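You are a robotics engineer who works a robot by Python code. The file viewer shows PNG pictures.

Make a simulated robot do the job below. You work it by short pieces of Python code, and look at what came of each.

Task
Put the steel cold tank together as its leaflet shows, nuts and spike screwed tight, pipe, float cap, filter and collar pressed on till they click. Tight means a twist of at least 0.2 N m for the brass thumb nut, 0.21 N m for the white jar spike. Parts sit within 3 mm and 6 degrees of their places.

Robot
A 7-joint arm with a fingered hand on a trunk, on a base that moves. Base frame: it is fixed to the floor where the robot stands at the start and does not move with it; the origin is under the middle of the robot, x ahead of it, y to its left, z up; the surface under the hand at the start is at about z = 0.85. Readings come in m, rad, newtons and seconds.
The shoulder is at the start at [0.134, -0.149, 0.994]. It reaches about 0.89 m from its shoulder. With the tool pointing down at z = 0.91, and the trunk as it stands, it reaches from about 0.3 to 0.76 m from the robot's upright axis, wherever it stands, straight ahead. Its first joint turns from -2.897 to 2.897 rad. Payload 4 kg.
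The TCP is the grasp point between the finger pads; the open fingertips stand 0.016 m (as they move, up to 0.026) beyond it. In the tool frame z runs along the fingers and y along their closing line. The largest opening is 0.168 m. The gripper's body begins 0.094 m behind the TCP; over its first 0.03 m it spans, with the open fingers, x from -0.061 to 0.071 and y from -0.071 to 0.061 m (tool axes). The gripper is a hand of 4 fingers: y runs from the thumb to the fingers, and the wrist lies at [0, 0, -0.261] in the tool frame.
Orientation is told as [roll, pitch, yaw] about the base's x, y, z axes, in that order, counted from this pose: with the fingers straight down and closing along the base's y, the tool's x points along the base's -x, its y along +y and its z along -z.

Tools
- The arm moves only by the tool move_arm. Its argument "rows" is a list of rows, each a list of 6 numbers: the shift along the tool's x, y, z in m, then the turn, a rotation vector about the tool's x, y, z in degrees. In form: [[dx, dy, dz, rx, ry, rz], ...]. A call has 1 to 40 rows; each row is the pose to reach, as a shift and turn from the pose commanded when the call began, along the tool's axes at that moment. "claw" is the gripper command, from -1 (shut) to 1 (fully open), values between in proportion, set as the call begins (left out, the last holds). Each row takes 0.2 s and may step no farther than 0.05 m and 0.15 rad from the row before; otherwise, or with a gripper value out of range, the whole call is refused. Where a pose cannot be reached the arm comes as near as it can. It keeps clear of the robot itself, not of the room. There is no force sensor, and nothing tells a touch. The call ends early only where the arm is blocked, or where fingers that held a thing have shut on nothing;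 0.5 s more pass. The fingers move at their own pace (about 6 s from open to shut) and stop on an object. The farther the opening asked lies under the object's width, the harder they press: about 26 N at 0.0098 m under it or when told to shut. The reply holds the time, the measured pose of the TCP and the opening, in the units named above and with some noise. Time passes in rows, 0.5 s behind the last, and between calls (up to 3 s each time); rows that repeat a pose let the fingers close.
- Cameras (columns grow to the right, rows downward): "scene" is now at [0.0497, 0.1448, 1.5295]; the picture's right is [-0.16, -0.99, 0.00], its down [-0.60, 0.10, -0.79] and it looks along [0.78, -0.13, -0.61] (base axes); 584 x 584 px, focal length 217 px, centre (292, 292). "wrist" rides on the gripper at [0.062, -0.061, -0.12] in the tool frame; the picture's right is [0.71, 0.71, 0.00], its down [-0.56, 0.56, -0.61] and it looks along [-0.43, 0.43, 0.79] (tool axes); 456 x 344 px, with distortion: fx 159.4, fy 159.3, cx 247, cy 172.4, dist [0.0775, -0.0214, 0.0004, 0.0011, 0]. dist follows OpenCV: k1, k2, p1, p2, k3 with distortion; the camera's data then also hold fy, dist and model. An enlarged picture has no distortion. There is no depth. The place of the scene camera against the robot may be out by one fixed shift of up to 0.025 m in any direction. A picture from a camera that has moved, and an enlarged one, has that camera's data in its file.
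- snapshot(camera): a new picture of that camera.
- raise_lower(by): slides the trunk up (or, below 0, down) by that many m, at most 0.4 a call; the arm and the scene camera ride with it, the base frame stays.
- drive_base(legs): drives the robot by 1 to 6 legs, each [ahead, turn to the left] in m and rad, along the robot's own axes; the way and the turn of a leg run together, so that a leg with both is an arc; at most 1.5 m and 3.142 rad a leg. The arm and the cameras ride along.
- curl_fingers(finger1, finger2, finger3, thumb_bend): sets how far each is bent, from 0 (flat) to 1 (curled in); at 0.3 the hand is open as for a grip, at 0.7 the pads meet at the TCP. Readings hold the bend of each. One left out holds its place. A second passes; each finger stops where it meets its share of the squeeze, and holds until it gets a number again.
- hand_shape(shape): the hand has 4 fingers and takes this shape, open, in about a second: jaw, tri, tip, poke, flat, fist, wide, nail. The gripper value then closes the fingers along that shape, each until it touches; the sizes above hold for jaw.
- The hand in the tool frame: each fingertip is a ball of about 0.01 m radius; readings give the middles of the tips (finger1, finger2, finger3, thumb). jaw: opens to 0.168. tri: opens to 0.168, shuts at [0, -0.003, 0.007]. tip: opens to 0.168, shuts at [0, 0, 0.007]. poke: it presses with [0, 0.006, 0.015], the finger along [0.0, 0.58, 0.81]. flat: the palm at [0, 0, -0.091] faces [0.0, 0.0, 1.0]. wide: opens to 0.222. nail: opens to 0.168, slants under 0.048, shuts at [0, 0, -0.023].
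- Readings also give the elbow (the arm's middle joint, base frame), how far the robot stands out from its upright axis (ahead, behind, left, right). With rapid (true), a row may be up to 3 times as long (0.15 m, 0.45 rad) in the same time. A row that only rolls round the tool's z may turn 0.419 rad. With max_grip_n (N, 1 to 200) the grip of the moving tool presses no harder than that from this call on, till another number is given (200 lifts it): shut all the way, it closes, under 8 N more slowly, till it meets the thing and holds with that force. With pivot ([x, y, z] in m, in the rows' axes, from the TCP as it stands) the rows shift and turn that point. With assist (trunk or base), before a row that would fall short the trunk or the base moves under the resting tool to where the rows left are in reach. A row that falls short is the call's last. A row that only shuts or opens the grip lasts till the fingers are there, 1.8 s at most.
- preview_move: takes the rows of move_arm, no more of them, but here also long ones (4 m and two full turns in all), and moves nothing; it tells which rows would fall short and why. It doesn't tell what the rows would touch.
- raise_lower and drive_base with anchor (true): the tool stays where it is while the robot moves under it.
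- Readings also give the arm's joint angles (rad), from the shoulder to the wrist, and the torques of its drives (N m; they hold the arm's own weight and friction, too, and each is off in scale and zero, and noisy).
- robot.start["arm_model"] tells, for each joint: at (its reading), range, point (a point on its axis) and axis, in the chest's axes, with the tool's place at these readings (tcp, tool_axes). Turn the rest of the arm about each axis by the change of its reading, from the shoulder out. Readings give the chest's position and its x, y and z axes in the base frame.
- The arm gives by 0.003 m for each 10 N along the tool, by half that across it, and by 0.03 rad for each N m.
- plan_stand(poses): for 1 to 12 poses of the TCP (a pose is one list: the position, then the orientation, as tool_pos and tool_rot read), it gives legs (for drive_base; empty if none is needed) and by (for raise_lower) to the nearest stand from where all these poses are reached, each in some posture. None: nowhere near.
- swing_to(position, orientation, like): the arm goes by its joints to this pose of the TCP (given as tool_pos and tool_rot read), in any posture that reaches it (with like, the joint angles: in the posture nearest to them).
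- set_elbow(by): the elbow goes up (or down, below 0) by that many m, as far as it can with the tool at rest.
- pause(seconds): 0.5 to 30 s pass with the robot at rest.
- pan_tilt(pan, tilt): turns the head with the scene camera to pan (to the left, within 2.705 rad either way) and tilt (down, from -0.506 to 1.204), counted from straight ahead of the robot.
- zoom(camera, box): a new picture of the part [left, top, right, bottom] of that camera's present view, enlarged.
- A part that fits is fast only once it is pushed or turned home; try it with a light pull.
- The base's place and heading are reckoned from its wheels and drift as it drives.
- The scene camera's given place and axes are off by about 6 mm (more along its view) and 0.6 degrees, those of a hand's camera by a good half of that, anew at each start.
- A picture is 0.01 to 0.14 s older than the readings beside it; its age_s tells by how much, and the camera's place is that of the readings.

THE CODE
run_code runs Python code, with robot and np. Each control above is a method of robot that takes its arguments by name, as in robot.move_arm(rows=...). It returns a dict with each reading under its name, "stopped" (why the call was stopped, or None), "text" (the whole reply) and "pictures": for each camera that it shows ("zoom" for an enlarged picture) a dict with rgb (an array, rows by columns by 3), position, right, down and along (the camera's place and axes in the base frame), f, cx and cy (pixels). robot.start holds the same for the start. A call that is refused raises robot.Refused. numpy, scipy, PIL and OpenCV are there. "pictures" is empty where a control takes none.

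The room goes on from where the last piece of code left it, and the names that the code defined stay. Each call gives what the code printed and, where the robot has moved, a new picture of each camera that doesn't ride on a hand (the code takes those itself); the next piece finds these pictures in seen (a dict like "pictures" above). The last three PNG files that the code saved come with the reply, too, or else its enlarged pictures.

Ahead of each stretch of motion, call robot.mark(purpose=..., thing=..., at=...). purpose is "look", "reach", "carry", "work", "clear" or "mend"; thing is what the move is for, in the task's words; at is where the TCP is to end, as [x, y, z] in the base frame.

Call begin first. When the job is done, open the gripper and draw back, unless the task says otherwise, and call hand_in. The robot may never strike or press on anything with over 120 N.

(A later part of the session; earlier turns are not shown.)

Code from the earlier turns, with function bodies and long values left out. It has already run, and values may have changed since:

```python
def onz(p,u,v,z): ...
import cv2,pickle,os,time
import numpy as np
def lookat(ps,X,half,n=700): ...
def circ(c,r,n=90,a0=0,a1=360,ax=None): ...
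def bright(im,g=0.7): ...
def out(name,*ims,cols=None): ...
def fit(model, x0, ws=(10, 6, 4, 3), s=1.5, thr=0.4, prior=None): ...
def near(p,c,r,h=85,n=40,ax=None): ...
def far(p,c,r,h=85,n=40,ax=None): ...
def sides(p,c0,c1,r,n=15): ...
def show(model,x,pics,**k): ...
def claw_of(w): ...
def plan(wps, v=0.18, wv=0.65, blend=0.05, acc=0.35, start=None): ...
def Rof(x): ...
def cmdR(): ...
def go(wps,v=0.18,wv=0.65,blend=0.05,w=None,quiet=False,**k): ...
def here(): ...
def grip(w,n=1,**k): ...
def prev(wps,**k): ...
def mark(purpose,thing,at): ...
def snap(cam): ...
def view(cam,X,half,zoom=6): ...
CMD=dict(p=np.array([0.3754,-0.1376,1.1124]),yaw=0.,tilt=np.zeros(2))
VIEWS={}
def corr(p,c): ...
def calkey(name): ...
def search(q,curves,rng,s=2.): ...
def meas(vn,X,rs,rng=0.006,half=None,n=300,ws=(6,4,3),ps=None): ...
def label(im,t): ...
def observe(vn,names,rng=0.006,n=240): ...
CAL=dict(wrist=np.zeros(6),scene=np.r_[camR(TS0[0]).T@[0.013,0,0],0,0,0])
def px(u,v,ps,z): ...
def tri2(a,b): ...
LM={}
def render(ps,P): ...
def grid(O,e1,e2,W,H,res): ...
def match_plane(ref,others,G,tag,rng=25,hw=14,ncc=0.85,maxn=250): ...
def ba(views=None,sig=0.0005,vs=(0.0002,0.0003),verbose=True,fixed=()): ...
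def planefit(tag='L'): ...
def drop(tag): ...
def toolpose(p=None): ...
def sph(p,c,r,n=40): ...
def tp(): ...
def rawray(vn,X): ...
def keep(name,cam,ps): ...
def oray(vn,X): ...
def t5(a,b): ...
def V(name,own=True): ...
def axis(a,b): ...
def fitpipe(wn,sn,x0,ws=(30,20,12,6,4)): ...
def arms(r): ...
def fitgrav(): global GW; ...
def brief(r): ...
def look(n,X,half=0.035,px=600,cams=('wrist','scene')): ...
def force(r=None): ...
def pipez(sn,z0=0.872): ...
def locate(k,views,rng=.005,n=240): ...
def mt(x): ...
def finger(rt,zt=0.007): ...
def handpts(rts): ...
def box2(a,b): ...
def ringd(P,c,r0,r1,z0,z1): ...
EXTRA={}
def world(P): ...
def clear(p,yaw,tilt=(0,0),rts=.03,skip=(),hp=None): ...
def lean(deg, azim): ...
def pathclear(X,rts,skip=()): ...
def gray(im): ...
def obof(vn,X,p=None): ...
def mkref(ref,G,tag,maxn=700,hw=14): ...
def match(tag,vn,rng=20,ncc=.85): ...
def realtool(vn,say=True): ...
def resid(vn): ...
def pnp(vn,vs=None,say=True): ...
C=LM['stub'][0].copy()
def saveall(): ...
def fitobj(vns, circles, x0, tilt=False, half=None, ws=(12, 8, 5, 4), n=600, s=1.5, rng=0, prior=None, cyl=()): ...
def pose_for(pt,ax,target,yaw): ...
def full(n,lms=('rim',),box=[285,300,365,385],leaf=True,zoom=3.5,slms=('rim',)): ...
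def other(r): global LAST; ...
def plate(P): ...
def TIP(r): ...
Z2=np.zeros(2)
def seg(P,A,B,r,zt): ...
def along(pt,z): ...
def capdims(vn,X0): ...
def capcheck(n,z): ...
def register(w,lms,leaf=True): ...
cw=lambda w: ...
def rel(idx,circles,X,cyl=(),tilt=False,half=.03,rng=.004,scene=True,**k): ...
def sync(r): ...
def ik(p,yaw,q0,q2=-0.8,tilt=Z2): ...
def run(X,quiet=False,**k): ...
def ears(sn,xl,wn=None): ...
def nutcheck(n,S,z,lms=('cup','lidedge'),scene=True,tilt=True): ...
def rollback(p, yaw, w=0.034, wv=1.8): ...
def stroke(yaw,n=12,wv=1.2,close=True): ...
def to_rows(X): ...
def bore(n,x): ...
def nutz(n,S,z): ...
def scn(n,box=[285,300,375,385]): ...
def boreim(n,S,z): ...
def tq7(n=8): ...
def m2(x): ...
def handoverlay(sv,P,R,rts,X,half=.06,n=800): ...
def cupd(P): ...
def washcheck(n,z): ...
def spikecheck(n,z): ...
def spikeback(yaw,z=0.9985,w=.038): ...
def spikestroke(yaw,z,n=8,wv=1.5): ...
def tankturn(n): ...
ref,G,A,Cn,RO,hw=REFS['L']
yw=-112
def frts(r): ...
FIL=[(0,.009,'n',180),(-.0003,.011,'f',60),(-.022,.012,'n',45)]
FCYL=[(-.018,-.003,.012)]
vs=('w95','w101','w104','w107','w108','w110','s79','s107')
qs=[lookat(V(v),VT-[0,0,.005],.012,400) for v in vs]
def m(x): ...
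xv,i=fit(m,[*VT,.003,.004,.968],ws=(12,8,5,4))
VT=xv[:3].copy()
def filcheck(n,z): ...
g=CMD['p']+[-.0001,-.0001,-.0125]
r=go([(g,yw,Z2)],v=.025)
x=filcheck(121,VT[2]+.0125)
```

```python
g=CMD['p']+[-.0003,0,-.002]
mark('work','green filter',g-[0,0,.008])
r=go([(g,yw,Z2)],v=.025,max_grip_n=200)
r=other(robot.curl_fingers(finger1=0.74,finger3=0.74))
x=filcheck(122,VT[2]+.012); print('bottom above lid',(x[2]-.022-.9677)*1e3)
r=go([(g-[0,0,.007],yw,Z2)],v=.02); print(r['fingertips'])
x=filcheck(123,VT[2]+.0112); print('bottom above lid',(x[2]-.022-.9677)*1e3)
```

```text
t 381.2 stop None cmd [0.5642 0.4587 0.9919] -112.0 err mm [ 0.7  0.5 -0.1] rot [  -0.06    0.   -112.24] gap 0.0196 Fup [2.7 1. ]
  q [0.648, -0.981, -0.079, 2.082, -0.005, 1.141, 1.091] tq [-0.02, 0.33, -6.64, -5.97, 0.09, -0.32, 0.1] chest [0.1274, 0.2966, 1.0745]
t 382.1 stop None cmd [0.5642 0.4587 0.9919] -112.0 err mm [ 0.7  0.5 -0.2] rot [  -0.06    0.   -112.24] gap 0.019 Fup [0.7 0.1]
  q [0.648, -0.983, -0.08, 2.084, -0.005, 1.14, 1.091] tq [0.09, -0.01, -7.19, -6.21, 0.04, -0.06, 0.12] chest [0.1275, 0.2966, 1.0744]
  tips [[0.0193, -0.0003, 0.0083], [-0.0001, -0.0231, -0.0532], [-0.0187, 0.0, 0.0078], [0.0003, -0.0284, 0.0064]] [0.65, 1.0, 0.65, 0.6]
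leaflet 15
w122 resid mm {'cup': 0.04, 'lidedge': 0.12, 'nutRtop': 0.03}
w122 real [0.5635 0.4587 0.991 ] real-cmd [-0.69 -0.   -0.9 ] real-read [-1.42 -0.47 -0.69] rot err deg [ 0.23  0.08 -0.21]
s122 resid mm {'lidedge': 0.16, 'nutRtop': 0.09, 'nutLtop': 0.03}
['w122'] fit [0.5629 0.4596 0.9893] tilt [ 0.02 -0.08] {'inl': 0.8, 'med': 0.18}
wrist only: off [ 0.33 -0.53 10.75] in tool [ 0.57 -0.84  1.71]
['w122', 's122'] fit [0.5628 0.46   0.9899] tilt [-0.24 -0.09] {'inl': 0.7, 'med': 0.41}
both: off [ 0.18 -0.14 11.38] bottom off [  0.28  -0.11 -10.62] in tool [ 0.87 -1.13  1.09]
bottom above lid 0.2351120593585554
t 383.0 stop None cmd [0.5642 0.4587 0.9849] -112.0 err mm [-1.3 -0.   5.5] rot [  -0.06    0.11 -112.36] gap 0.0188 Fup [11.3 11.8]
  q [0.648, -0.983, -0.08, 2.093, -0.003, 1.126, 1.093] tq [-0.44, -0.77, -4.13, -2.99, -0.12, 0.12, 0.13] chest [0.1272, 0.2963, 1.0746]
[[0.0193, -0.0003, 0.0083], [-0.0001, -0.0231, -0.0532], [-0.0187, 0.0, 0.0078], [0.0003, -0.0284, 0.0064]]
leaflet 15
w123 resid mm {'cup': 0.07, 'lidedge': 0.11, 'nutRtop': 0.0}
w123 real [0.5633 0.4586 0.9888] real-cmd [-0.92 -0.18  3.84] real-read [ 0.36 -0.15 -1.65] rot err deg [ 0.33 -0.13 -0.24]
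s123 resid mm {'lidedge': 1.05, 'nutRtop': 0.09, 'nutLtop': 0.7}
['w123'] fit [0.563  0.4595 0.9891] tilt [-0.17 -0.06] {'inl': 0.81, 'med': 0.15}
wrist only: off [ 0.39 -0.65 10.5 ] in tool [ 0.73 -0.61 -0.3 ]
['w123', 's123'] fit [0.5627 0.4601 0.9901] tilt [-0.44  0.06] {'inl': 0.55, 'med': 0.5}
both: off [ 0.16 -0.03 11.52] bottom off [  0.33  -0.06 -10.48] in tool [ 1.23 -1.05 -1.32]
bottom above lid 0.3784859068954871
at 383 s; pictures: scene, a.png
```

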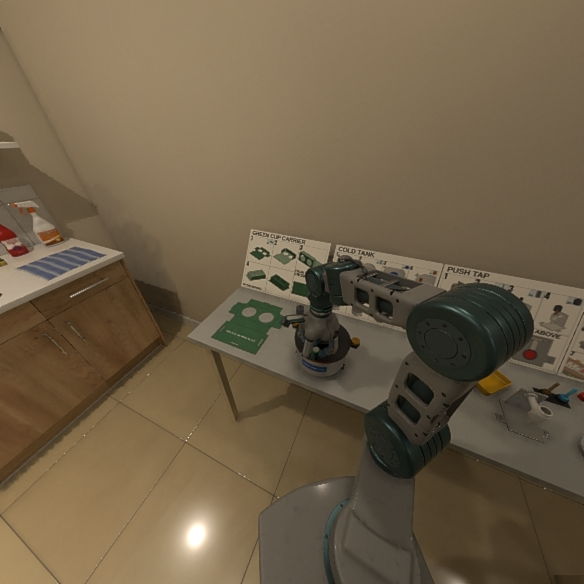

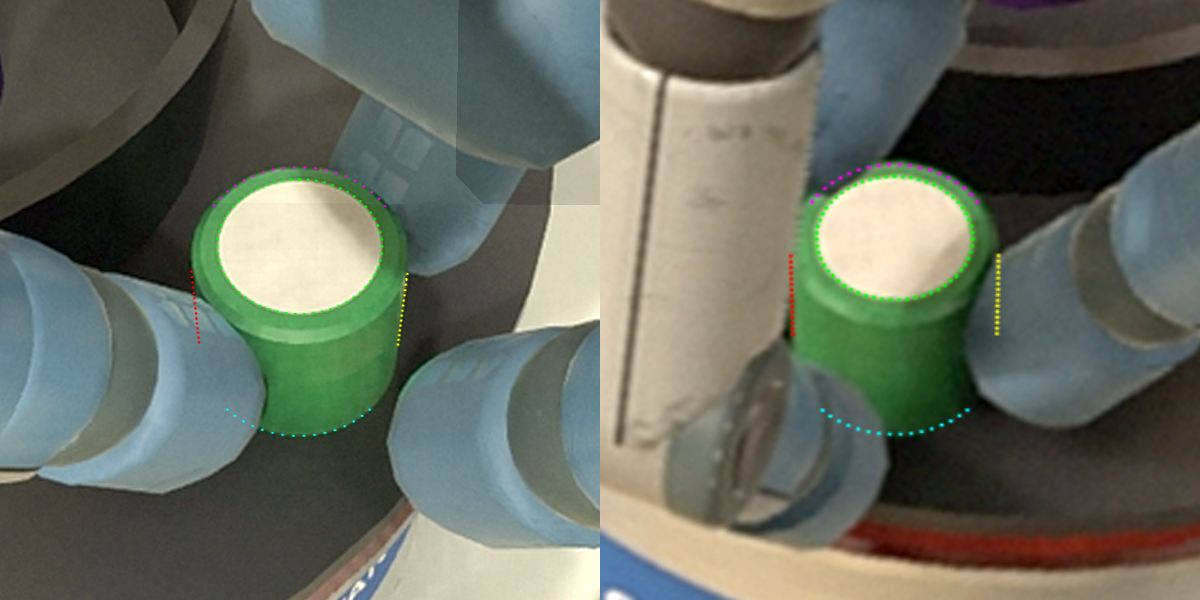

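```python
g=CMD['p']-[0,0,.005]
mark('work','green filter',g)
r=go([(g,yw,Z2)],v=.02); print(r['fingertips'])
x=filcheck(124,VT[2]+.0112); print('bottom above lid',(x[2]-.022-.9677)*1e3)
```

```text
t 383.5 stop None cmd [0.5642 0.4587 0.9799] -112.0 err mm [-0.7  0.1  5.4] rot [   0.06    0.23 -112.36] gap 0.0188 Fup [15.1 16.2]
  q [0.649, -0.984, -0.079, 2.103, -0.003, 1.114, 1.093] tq [0.19, -0.49, -3.03, -1.75, -0.26, 0.12, 0.14] chest [0.1282, 0.2957, 1.0753]
[[0.0193, -0.0003, 0.0083], [-0.0001, -0.0231, -0.0532], [-0.0187, 0.0, 0.0078], [0.0003, -0.0284, 0.0064]]
leaflet 15
w124 resid mm {'cup': 0.08, 'lidedge': 0.14, 'nutRtop': 1.22}
w124 real [0.5629 0.4588 0.9857] real-cmd [-1.28  0.05  5.82] real-read [-0.61 -0.01  0.43] rot err deg [ 0.35 -0.13 -0.25]
s124 resid mm {'lidedge': 0.37, 'nutRtop': 0.12, 'nutLtop': 0.58}
['w124'] fit [0.5629 0.4595 0.9893] tilt [-0.07 -0.05] {'inl': 0.86, 'med': 0.15}
wrist only: off [ 0.3  -0.58 10.78] in tool [ 0.71 -0.29 -3.6 ]
['w124', 's124'] fit [0.5628 0.4598 0.9897] tilt [-0.14 -0.13] {'inl': 0.66, 'med': 0.47}
both: off [ 0.21 -0.33 11.19] bottom off [  0.26  -0.28 -10.81] in tool [ 0.91 -0.47 -4.  ]
bottom above lid 0.040933647365681836
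at 384 s; pictures: scene, a.png
```

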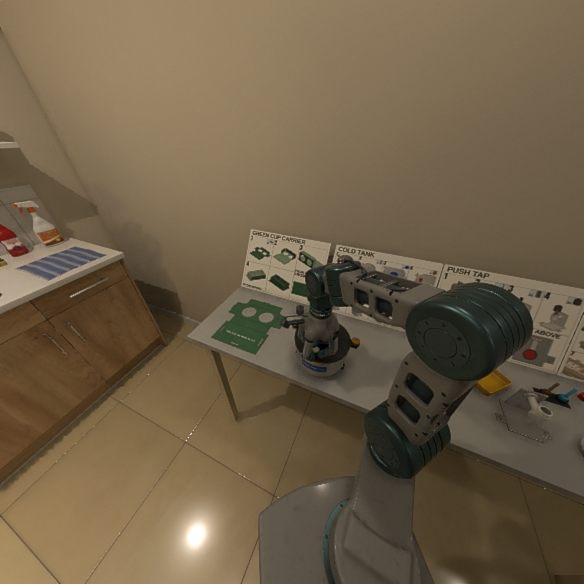

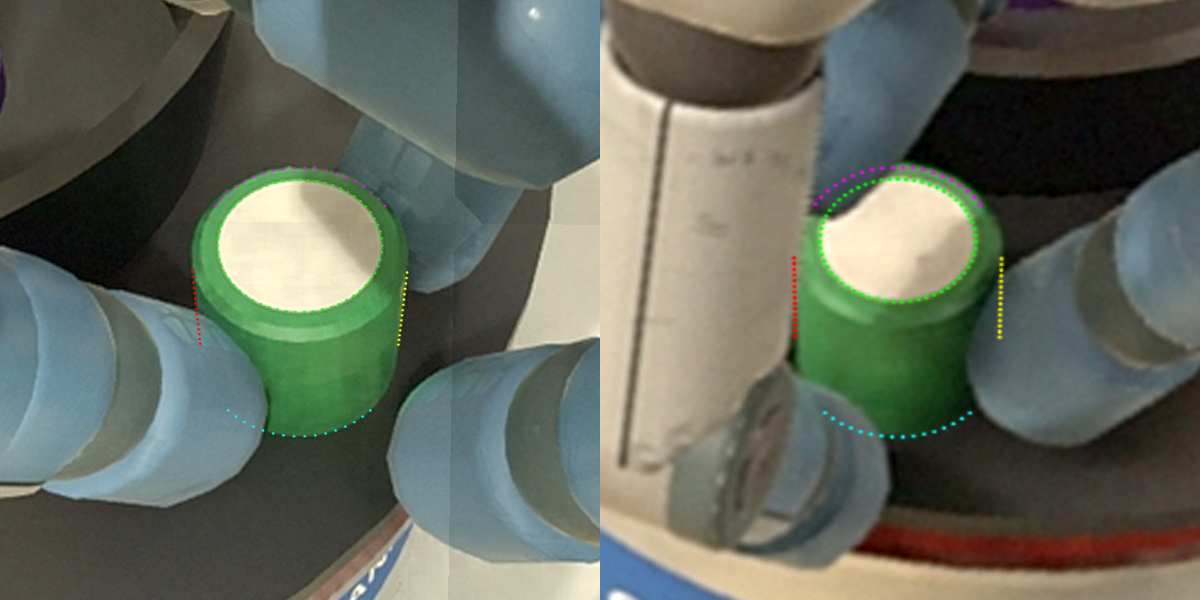

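```python
g=CMD['p'].copy(); g[2]=0.9872
mark('work','green filter',g+[0,0,.002])
r=go([(g,yw,Z2)],v=.02); print(r['fingertips'])
x=filcheck(125,VT[2]+.0112); print('bottom above lid',(x[2]-.022-.9677)*1e3)
```

```text
t 384.4 stop None cmd [0.5642 0.4587 0.9872] -112.0 err mm [ 0.1 -0.4  1.6] rot [  -0.06    0.   -112.24] gap 0.0194 Fup [ 0.5 -0.3]
  q [0.648, -0.981, -0.08, 2.096, -0.005, 1.126, 1.091] tq [-0.41, 0.21, -7.23, -6.29, 0.14, -0.04, 0.1] chest [0.1287, 0.2959, 1.0749]
[[0.0189, 0.0001, 0.0092], [-0.0001, -0.0231, -0.0532], [-0.0187, 0.0, 0.0078], [0.0003, -0.0284, 0.0064]]
leaflet 15
w125 resid mm {'cup': 0.05, 'lidedge': 0.15, 'nutRtop': 0.24}
w125 real [0.5621 0.4589 0.988 ] real-cmd [-2.12  0.13  0.76] real-read [-2.24  0.56 -0.84] rot err deg [ 0.17  0.2  -0.22]
s125 resid mm {'lidedge': 0.16, 'nutRtop': 0.13, 'nutLtop': 0.05}
['w125'] fit [0.5622 0.46   0.9903] tilt [ 0.08 -0.11] {'inl': 0.83, 'med': 0.18}
wrist only: off [-0.36 -0.09 11.79] in tool [ 1.14 -0.3  -2.38]
['w125', 's125'] fit [0.5622 0.46   0.9904] tilt [ 0.16 -0.2 ] {'inl': 0.64, 'med': 0.49}
both: off [-0.34 -0.11 11.81] bottom off [ -0.4   -0.03 -10.19] in tool [ 1.14 -0.27 -2.41]
bottom above lid 0.6689274836830794
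at 384 s; pictures: scene, a.png
```

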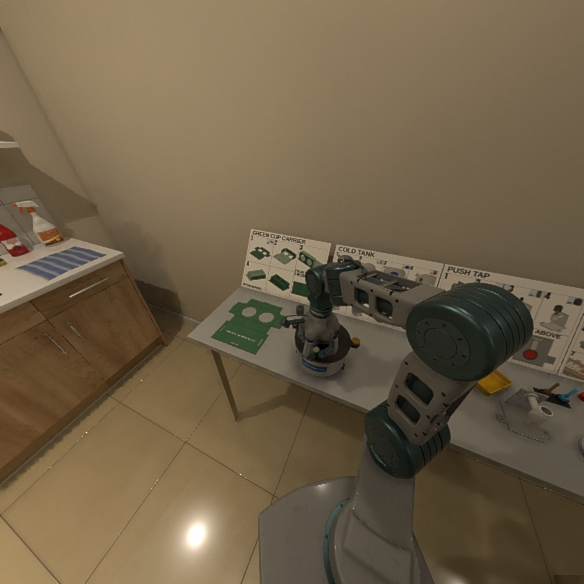

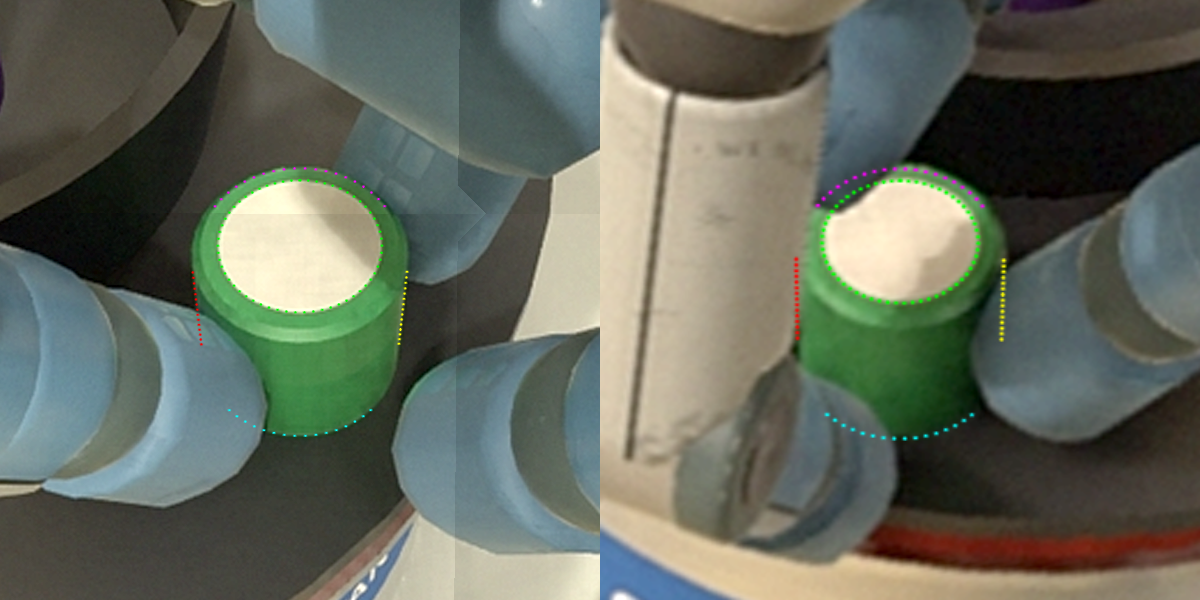

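```python
g=CMD['p']+[0,0,.0025]
mark('work','green filter',g)
r=go([(g,yw,Z2)],v=.02); print(r['fingertips'])
x=filcheck(126,VT[2]+.0122); print('bottom above lid',(x[2]-.022-.9677)*1e3)
```

```text
t 385.0 stop None cmd [0.5642 0.4587 0.9897] -112.0 err mm [-0.6 -1.1 -1.1] rot [  -0.11   -0.11 -112.24] gap 0.0195 Fup [-5.9 -6. ]
  q [0.646, -0.979, -0.08, 2.093, -0.005, 1.131, 1.091] tq [-0.03, -0.04, -9.09, -7.87, 0.19, -0.08, 0.12] chest [0.1276, 0.2968, 1.076]
[[0.0189, 0.0001, 0.0092], [-0.0001, -0.0231, -0.0532], [-0.0187, 0.0, 0.0078], [0.0003, -0.0284, 0.0064]]
leaflet 15
w126 resid mm {'cup': 0.06, 'lidedge': 0.09, 'nutRtop': 0.06}
w126 real [0.5628 0.4584 0.9883] real-cmd [-1.39 -0.3  -1.43] real-read [-0.81  0.83 -0.33] rot err deg [ 0.14  0.18 -0.21]
s126 resid mm {'lidedge': 0.14, 'nutRtop': 0.08, 'nutLtop': 0.04}
['w126'] fit [0.5628 0.4596 0.9895] tilt [ 0.05 -0.16] {'inl': 0.89, 'med': 0.14}
wrist only: off [ 0.24 -0.49 10.91] in tool [ 1.12 -0.42 -1.19]
['w126', 's126'] fit [0.5627 0.4599 0.9899] tilt [-0.04 -0.04] {'inl': 0.71, 'med': 0.43}
both: off [ 0.14 -0.18 11.39] bottom off [  0.15  -0.17 -10.61] in tool [ 1.36 -0.63 -1.67]
bottom above lid 0.2431550706626373
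at 385 s; pictures: scene, a.png
```

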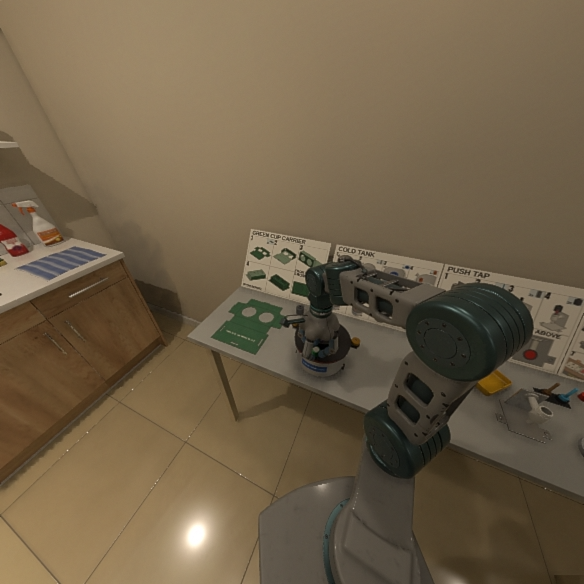

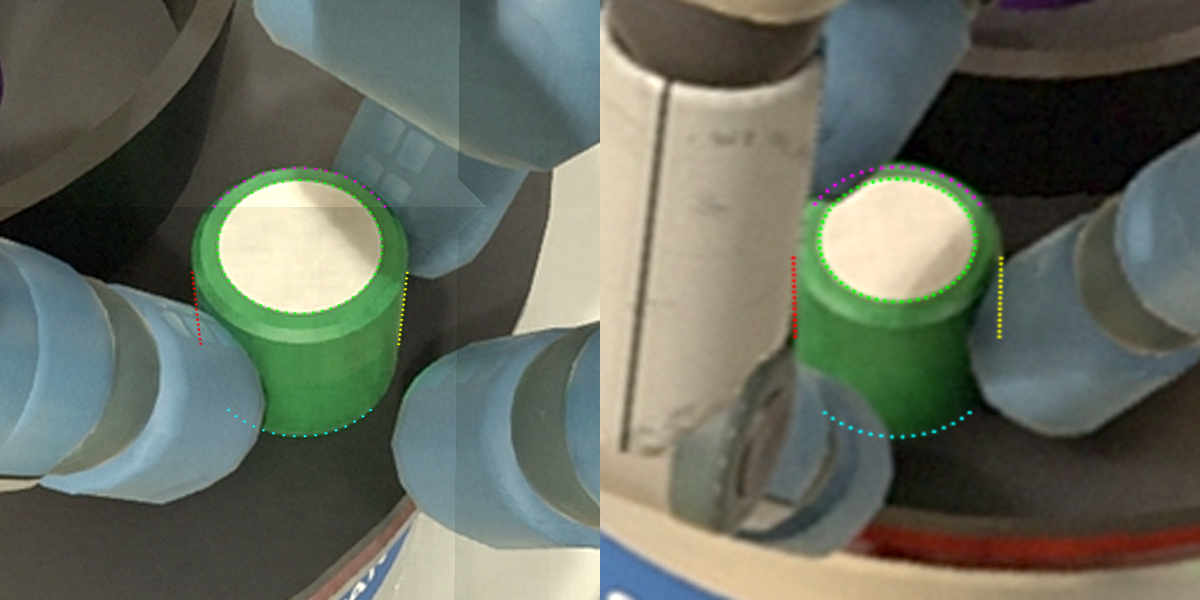

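```python
x=filcheck(127,VT[2]+.0114)
g=CMD['p']-[0,0,.003]
mark('clear','green filter',g)
r=go([(g,yw,Z2)],v=.03)
r=other(robot.curl_fingers(finger1=0.6,finger3=0.6))
x=filcheck(128,VT[2]+.0114); print('bottom above lid',(x[2]-.022-.9677)*1e3)
K0=LM['collar'][0].copy()
good=[]
for vn in VIEWS:
    try:
        q=lookat(V(vn),K0,.06,40)
        if (q['rgb'].sum(2)>0).mean()>.95: good.append((vn,VIEWS[vn].get('stand'),np.round(q['position'],3),('view',vn) in CAL))
    except Exception as e: pass
for a in good: print(a)
```

```text
leaflet 15
w127 resid mm {'cup': 0.09, 'lidedge': 0.12, 'nutRtop': 0.03}
w127 real [0.5627 0.4585 0.9883] real-cmd [-1.44 -0.2  -1.41] real-read [-0.86  0.93 -0.31] rot err deg [ 0.15  0.17 -0.22]
s127 resid mm {'lidedge': 0.28, 'nutRtop': 0.2, 'nutLtop': 0.11}
['w127'] fit [0.5628 0.4597 0.9894] tilt [ 0.06 -0.14] {'inl': 0.89, 'med': 0.16}
wrist only: off [ 0.2  -0.42 10.89] in tool [ 1.1  -0.4  -1.15]
['w127', 's127'] fit [0.5627 0.46   0.99  ] tilt [ 0.01 -0.17] {'inl': 0.52, 'med': 0.75}
both: off [ 0.1  -0.11 11.4 ] bottom off [  0.1   -0.05 -10.6 ] in tool [ 1.35 -0.61 -1.66]
t 385.7 stop None cmd [0.5642 0.4587 0.9867] -112.0 err mm [-0.8  0.1  0.5] rot [  -0.06    0.   -112.24] gap 0.0194 Fup [ 0.1 -0.8]
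  q [0.646, -0.979, -0.079, 2.096, -0.003, 1.126, 1.091] tq [-0.13, 0.1, -7.38, -6.42, 0.13, -0.23, 0.12] chest [0.1273, 0.2967, 1.0762]
t 386.6 stop None cmd [0.5642 0.4587 0.9867] -112.0 err mm [-0.7  0.2  0.3] rot [  -0.06    0.   -112.24] gap 0.0262 Fup [0.1 0.1]
  q [0.646, -0.979, -0.079, 2.096, -0.005, 1.126, 1.091] tq [-0.05, -0.1, -7.38, -6.18, 0.06, 0.04, 0.13] chest [0.1274, 0.2967, 1.0761]
  tips [[0.0293, -0.0002, 0.0067], [-0.0001, -0.0231, -0.0532], [-0.0305, 0.0001, 0.0067], [0.0003, -0.0284, 0.0064]] [0.6, 1.0, 0.6, 0.6]
leaflet 13
w128 resid mm {'cup': 0.11, 'lidedge': 0.23, 'nutRtop': 1.12}
w128 real [0.5634 0.4582 0.9866] real-cmd [-0.79 -0.57 -0.09] real-read [-0.11 -0.74 -0.39] rot err deg [ 0.15  0.08 -0.18]
s128 resid mm {'lidedge': 0.24, 'nutRtop': 0.06, 'nutLtop': 0.12}
['w128'] fit [0.5633 0.4592 0.989 ] tilt [-0.03 -0.09] {'inl': 0.89, 'med': 0.19}
wrist only: off [ 0.71 -0.86 10.42] in tool [ 0.98 -0.51 -2.35]
['w128', 's128'] fit [0.563  0.4598 0.9898] tilt [-0.47  0.36] {'inl': 0.66, 'med': 0.68}
both: off [ 0.42 -0.31 11.21] bottom off [  0.6   -0.44 -10.79] in tool [ 1.39 -0.99 -3.15]
bottom above lid 0.06453680794649141
('s0', None, array([0.056, 0.151, 1.528]), True)
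('w0', None, array([ 0.311, -0.189,  1.231]), True)
('w1', None, array([ 0.524, -0.423,  1.074]), True)
('s1', None, array([0.056, 0.151, 1.528]), True)
('w2', None, array([ 0.5  , -0.396,  1.053]), True)
('s2', None, array([0.056, 0.151, 1.528]), True)
('w3', None, array([ 0.499, -0.393,  1.023]), True)
('w60', 1, array([0.622, 0.424, 1.107]), True)
('w110', 1, array([0.64 , 0.531, 1.11 ]), True)
('w112', 1, array([0.739, 0.654, 1.028]), True)
('w113', 1, array([0.739, 0.654, 1.029]), True)
('w119', 1, array([0.528, 0.537, 1.127]), True)
('w120', 1, array([0.528, 0.54 , 1.126]), True)
('w121', 1, array([0.529, 0.539, 1.114]), True)
('w122', 1, array([0.529, 0.539, 1.111]), True)
('w123', 1, array([0.529, 0.539, 1.109]), True)
('w124', 1, array([0.528, 0.539, 1.106]), True)
('w125', 1, array([0.528, 0.539, 1.108]), True)
('w126', 1, array([0.529, 0.539, 1.109]), True)
('w127', 1, array([0.529, 0.539, 1.109]), True)
('w128', 1, array([0.529, 0.539, 1.107]), True)
at 387 s; pictures: scene, a.png
```

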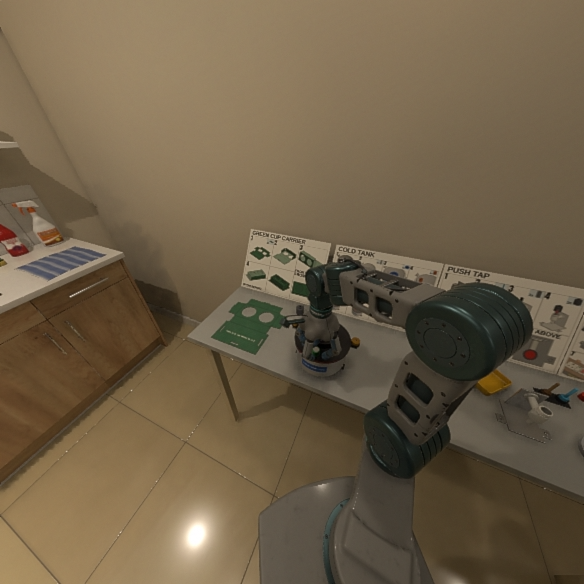

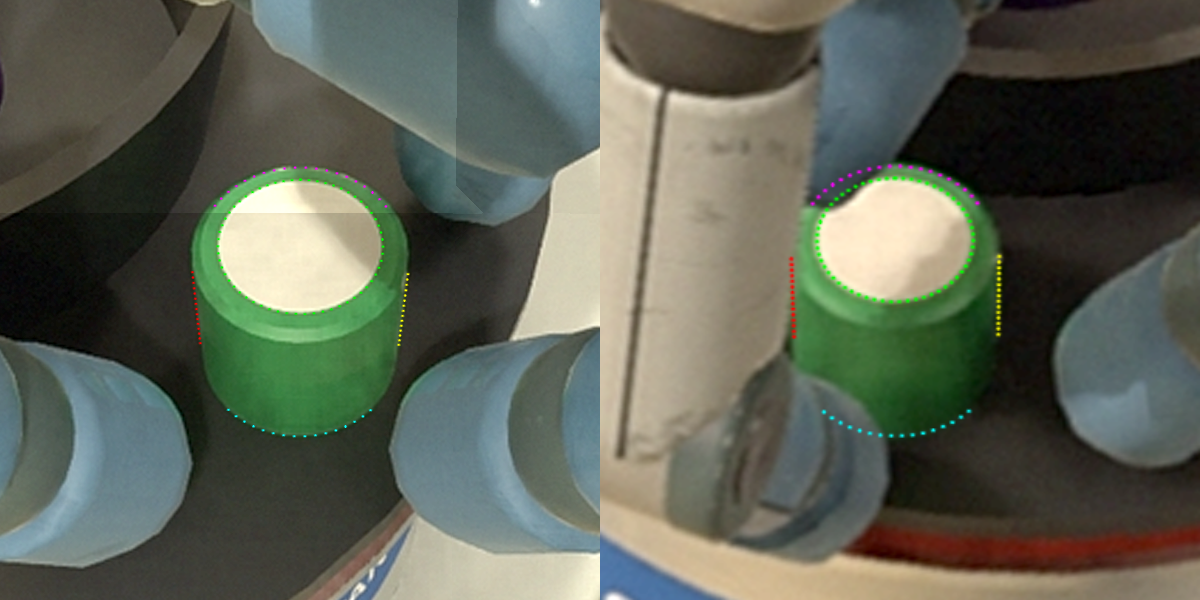

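```python
EXTRA['filter']=lambda P:ringd(P,VT,-1,.012,.96,.990)
out('a.png',*[label(bright(lookat(V(v),K0-[0,0,.005],.075,650)['rgb']),v) for v in('s0','w0','w1','w2','w3','w120')],cols=3)
# leaflet panels 9-12 from a close wrist view
u0,u1,v0,v1=650,1170,265,395
Gs=cv2.resize(G[v0:v1,u0:u1].astype(np.float64),None,fx=3.6,fy=3.6,interpolation=cv2.INTER_LINEAR)
out('b.png',*[bright(render(V(v),Gs)) for v in('w108','w69','w80','s1')],cols=1)
out('c.png',bright(lookat(V('s1'),K0+[.03,0,0],.25,1000)['rgb']))
```

```text
at 387 s; pictures: a.png, b.png, c.png
```

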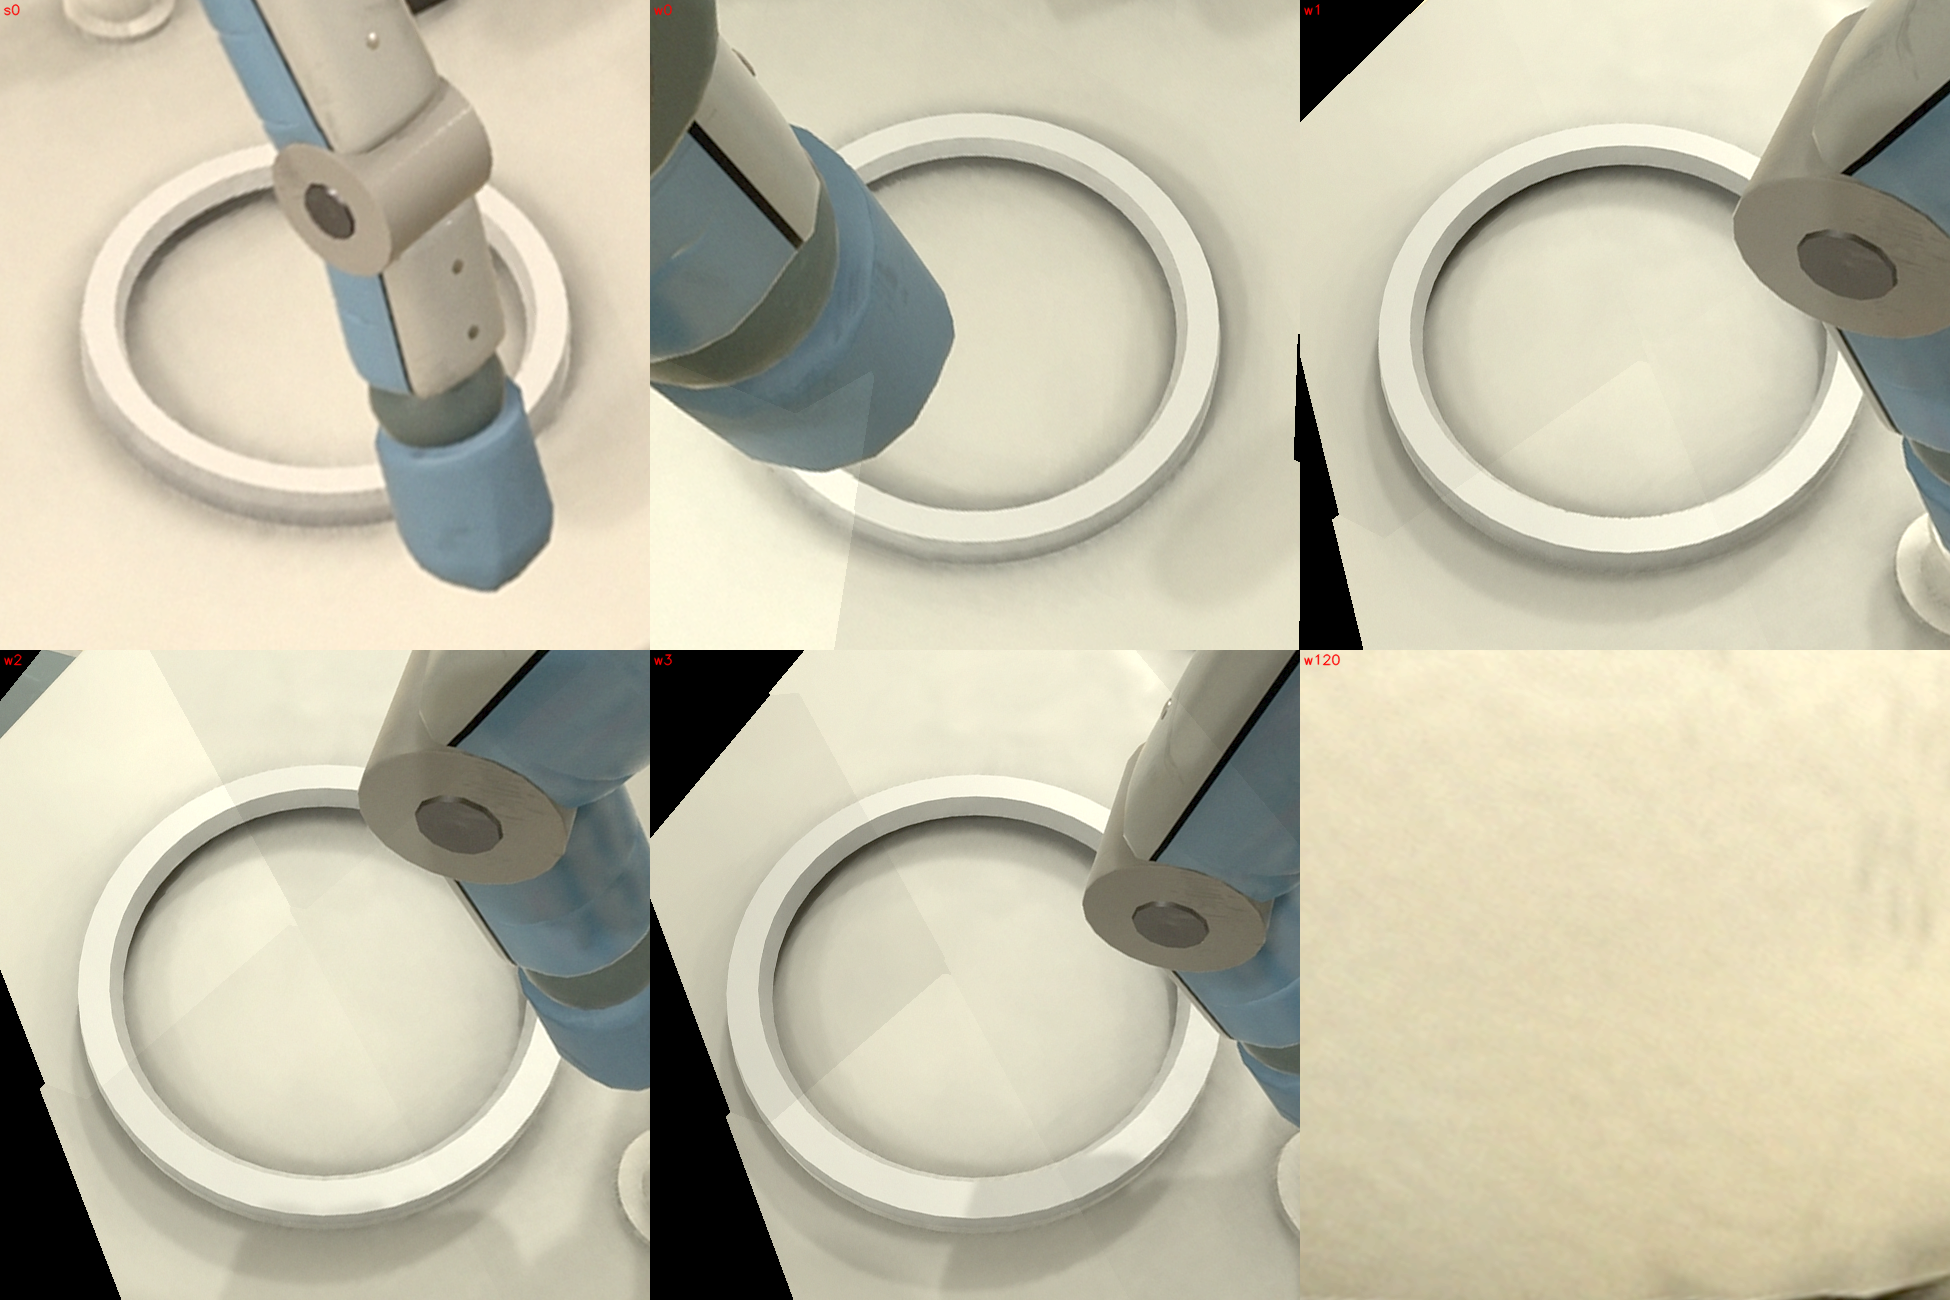

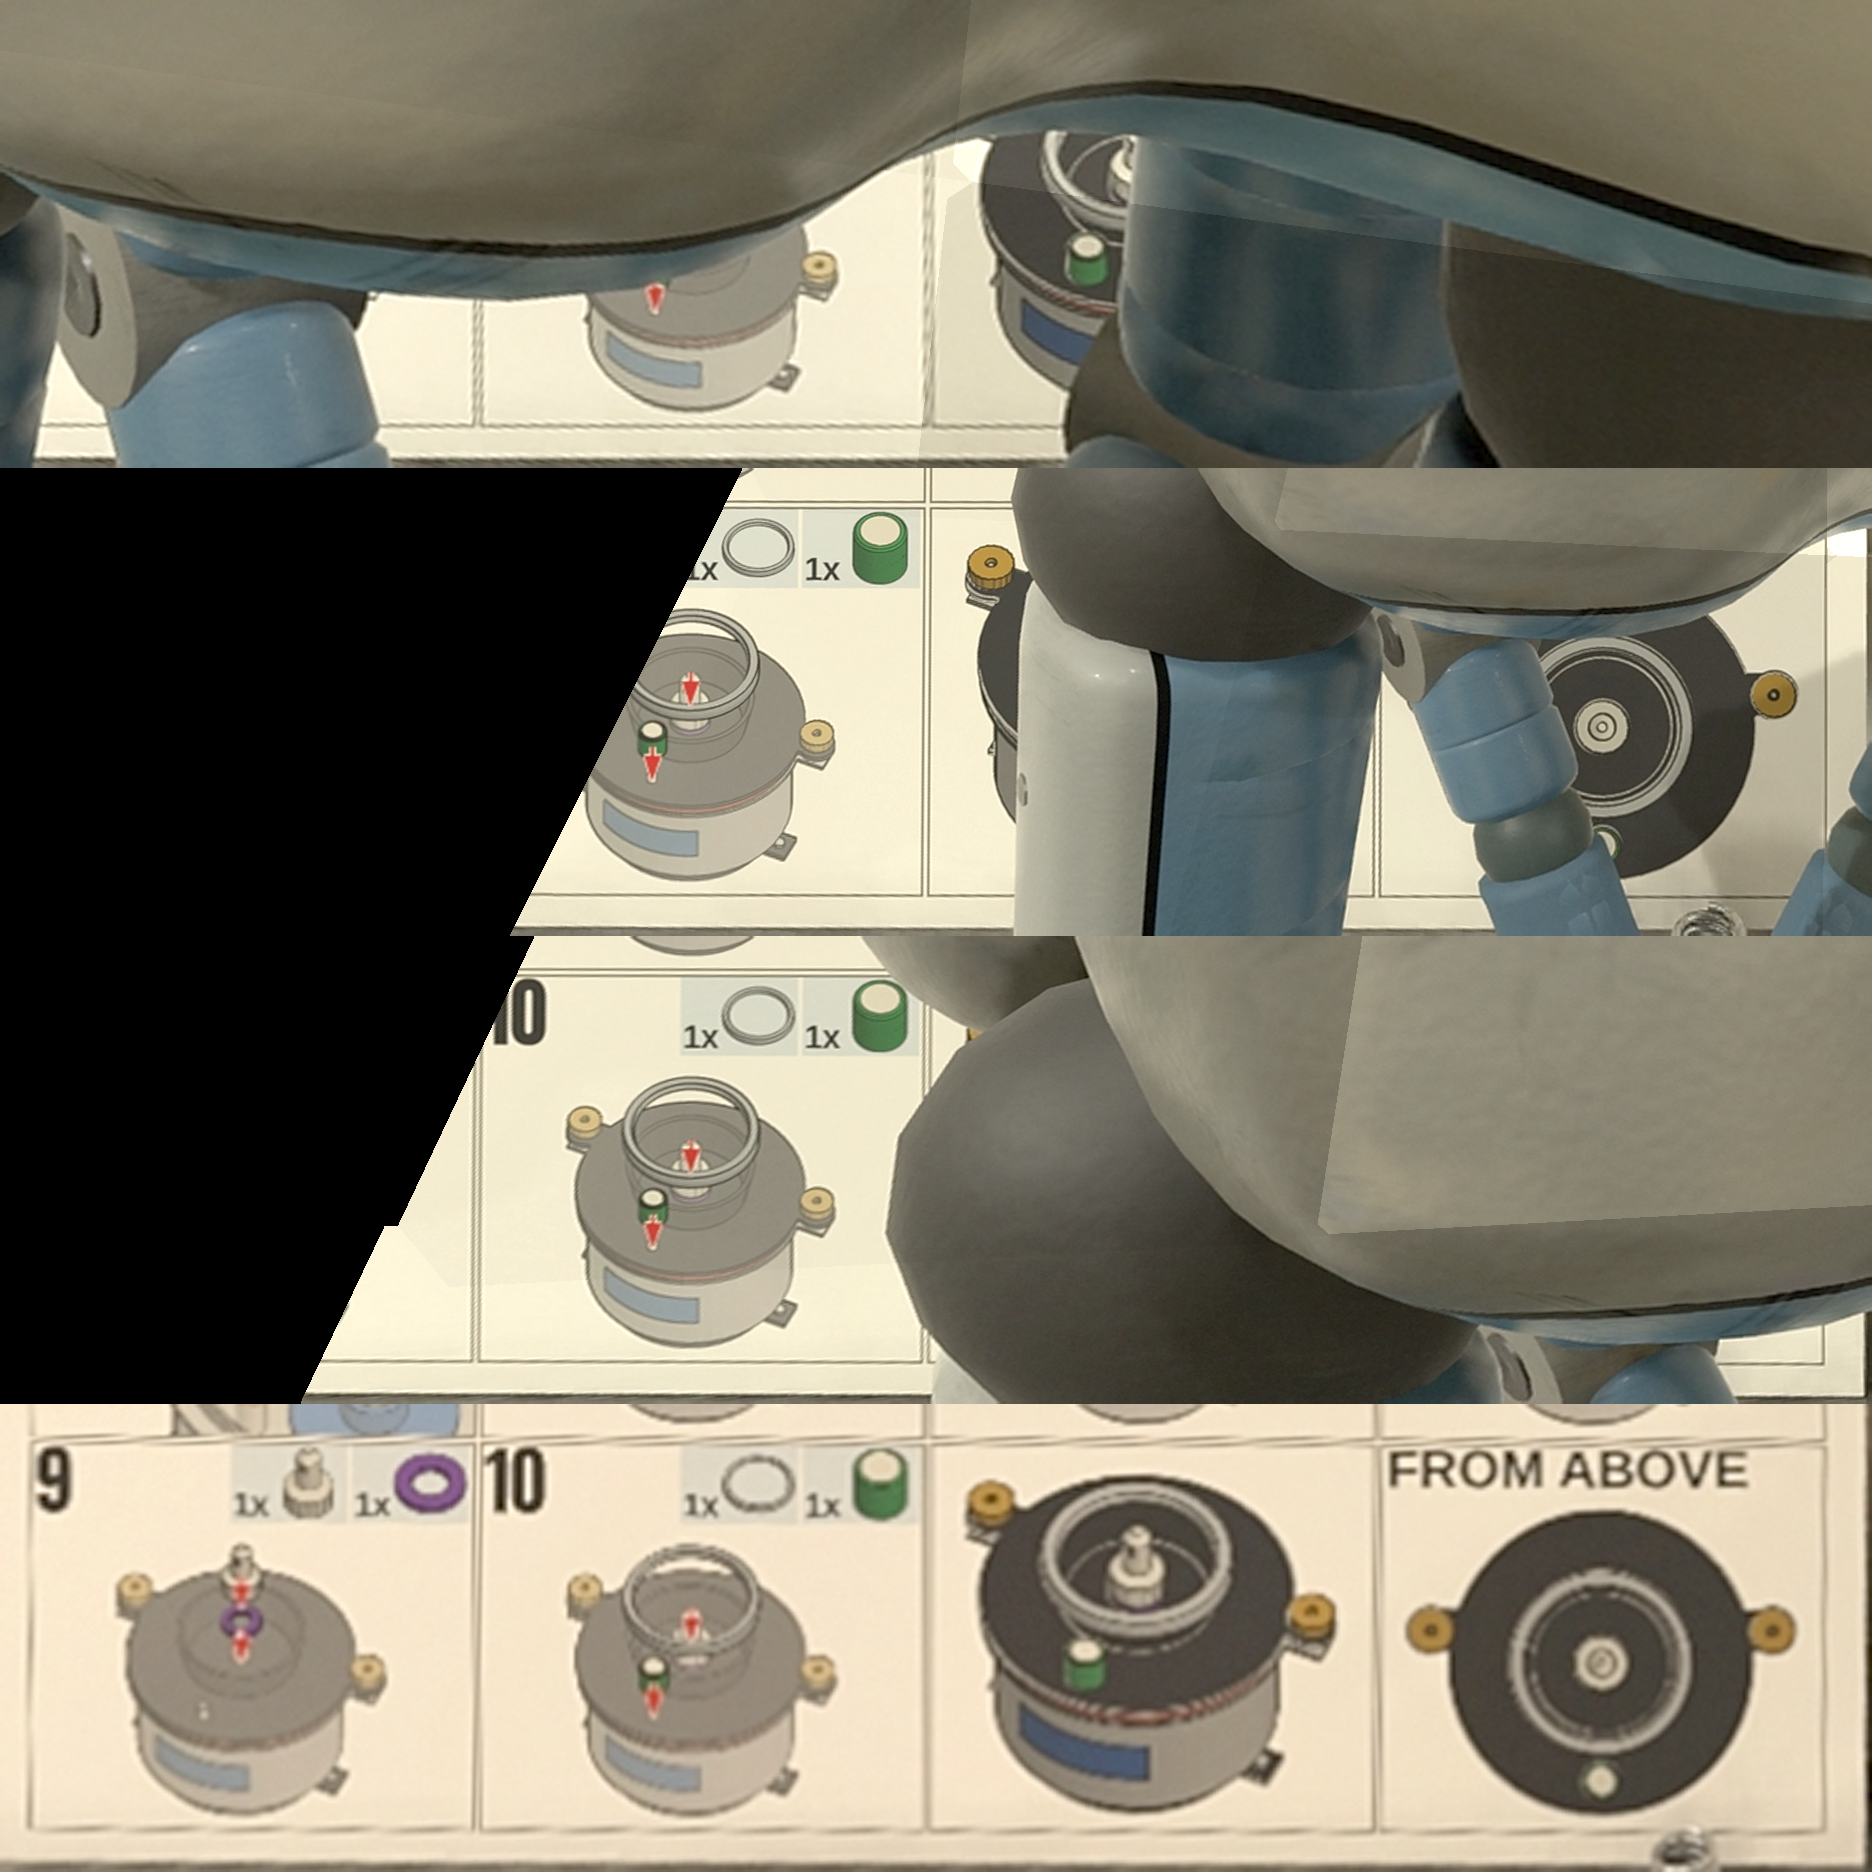

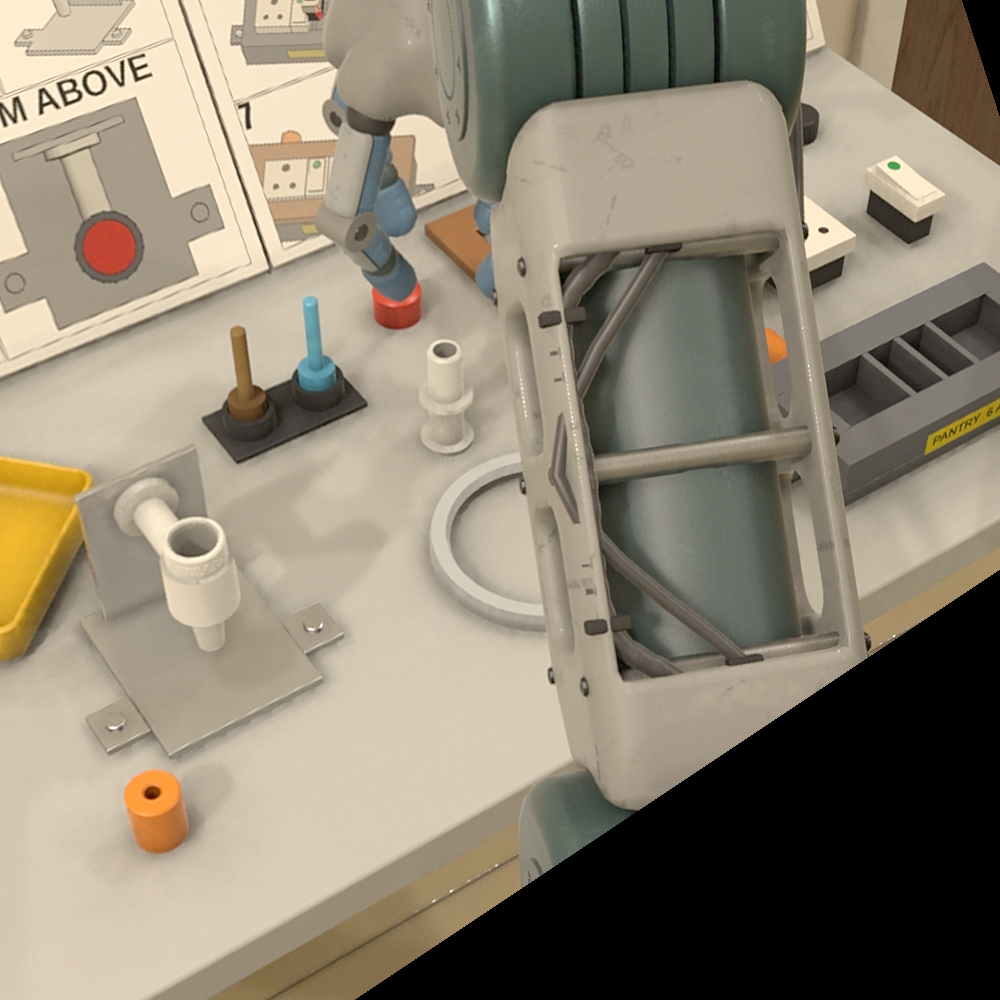

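```python
vs=('w0','w1','w3','s0')
qs=[lookat(V(v),K0-[0,0,.005],.075,700) for v in vs]
def m(x):
    c=np.r_[x[:2],0]; L=[]
    for q in qs:
        L+=[(q,circ(c+[0,0,x[2]],x[3],120)),(q,circ(c+[0,0,x[2]],x[4],120)),(q,far(q,c+[0,0,x[5]],x[6],90,60)),(q,near(q,c+[0,0,x[7]],x[3],55,40))]
    return L
xk,i=fit(m,[*K0,.0565,.049,.858,.046,.852],ws=(6,5,4,3)); print(np.round(xk,5),i)
out('a.png',*show(m,xk,qs),cols=2)
q=lookat(V('s1'),K0+[.03,0,0],.25,1000)
print('box corner',onz(q,845,502,.852),onz(q,838,460,.88),'orange',onz(q,775,362,.852),'red',onz(q,398,315,.852),'tap base',onz(q,322,683,.852),onz(q,343,638,.852))
xx,yy=np.meshgrid(np.linspace(-.12,-.56,700),np.linspace(.69,.25,700)); Gt=np.dstack([yy,xx,np.full_like(xx,.86)])
out('b.png',bright(render(V('w0'),Gt)),bright(render(V('s0'),Gt)))
for yk in(-112,-90,-60,-45):
    wps=[(np.r_[CMD['p'][:2],1.06],-112,Z2),([K0[0],K0[1],1.04],yk,Z2),([K0[0],K0[1],.868],yk,Z2),([K0[0],K0[1],1.05],yk,Z2),([C[0],C[1],1.06],35,Z2),([C[0],C[1],1.0],35,Z2)]
    print(yk,end=' '); prev(wps,blend=.01)
```

```text
[ 0.4704 -0.3122  0.8622  0.0554  0.0484  0.8571  0.0464  0.8475] {'inl': 0.66, 'med': 0.37}
box corner [ 0.3799 -0.4392  0.852 ] [ 0.3864 -0.4358  0.88  ] orange [ 0.4712 -0.4987  0.852 ] red [ 0.6483 -0.3833  0.852 ] tap base [ 0.4849 -0.1769  0.852 ] [ 0.4977 -0.202   0.852 ]
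-112 would fall short: row 17, 18, 23, 24 (row 17: the arm can't take that pose from this posture; short by 0.023 m and 0.0 rad; another posture of the arm reaches the last pose; with assist the robot looks for a place from which the rows are in reach)
fingertips at the last pose, as now bent (base frame): [[0.609, 0.427, 0.993], [0.647, 0.426, 1.053], [0.658, 0.462, 0.993], [0.65, 0.422, 0.994]]
-90 would fall short: row 17, 18, 23, 24 (row 17: the arm can't take that pose from this posture; short by 0.023 m and 0.017 rad; another posture of the arm reaches the last pose; with assist the robot looks for a place from which the rows are in reach)
fingertips at the last pose, as now bent (base frame): [[0.609, 0.427, 0.993], [0.647, 0.426, 1.053], [0.658, 0.462, 0.993], [0.65, 0.422, 0.994]]
-60 would fall short: row 17, 18, 23, 24 (row 17: the arm can't take that pose from this posture; short by 0.023 m and 0.035 rad; another posture of the arm reaches the last pose; with assist the robot looks for a place from which the rows are in reach)
fingertips at the last pose, as now bent (base frame): [[0.609, 0.427, 0.993], [0.647, 0.426, 1.053], [0.658, 0.462, 0.993], [0.65, 0.422, 0.994]]
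-45 would fall short: row 17, 18, 23, 24 (row 17: the arm can't take that pose from this posture; short by 0.023 m and 0.035 rad; another posture of the arm reaches the last pose; with assist the robot looks for a place from which the rows are in reach)
fingertips at the last pose, as now bent (base frame): [[0.609, 0.427, 0.993], [0.647, 0.426, 1.053], [0.658, 0.462, 0.993], [0.65, 0.422, 0.994]]
at 387 s; pictures: scene, a.png, b.png
```

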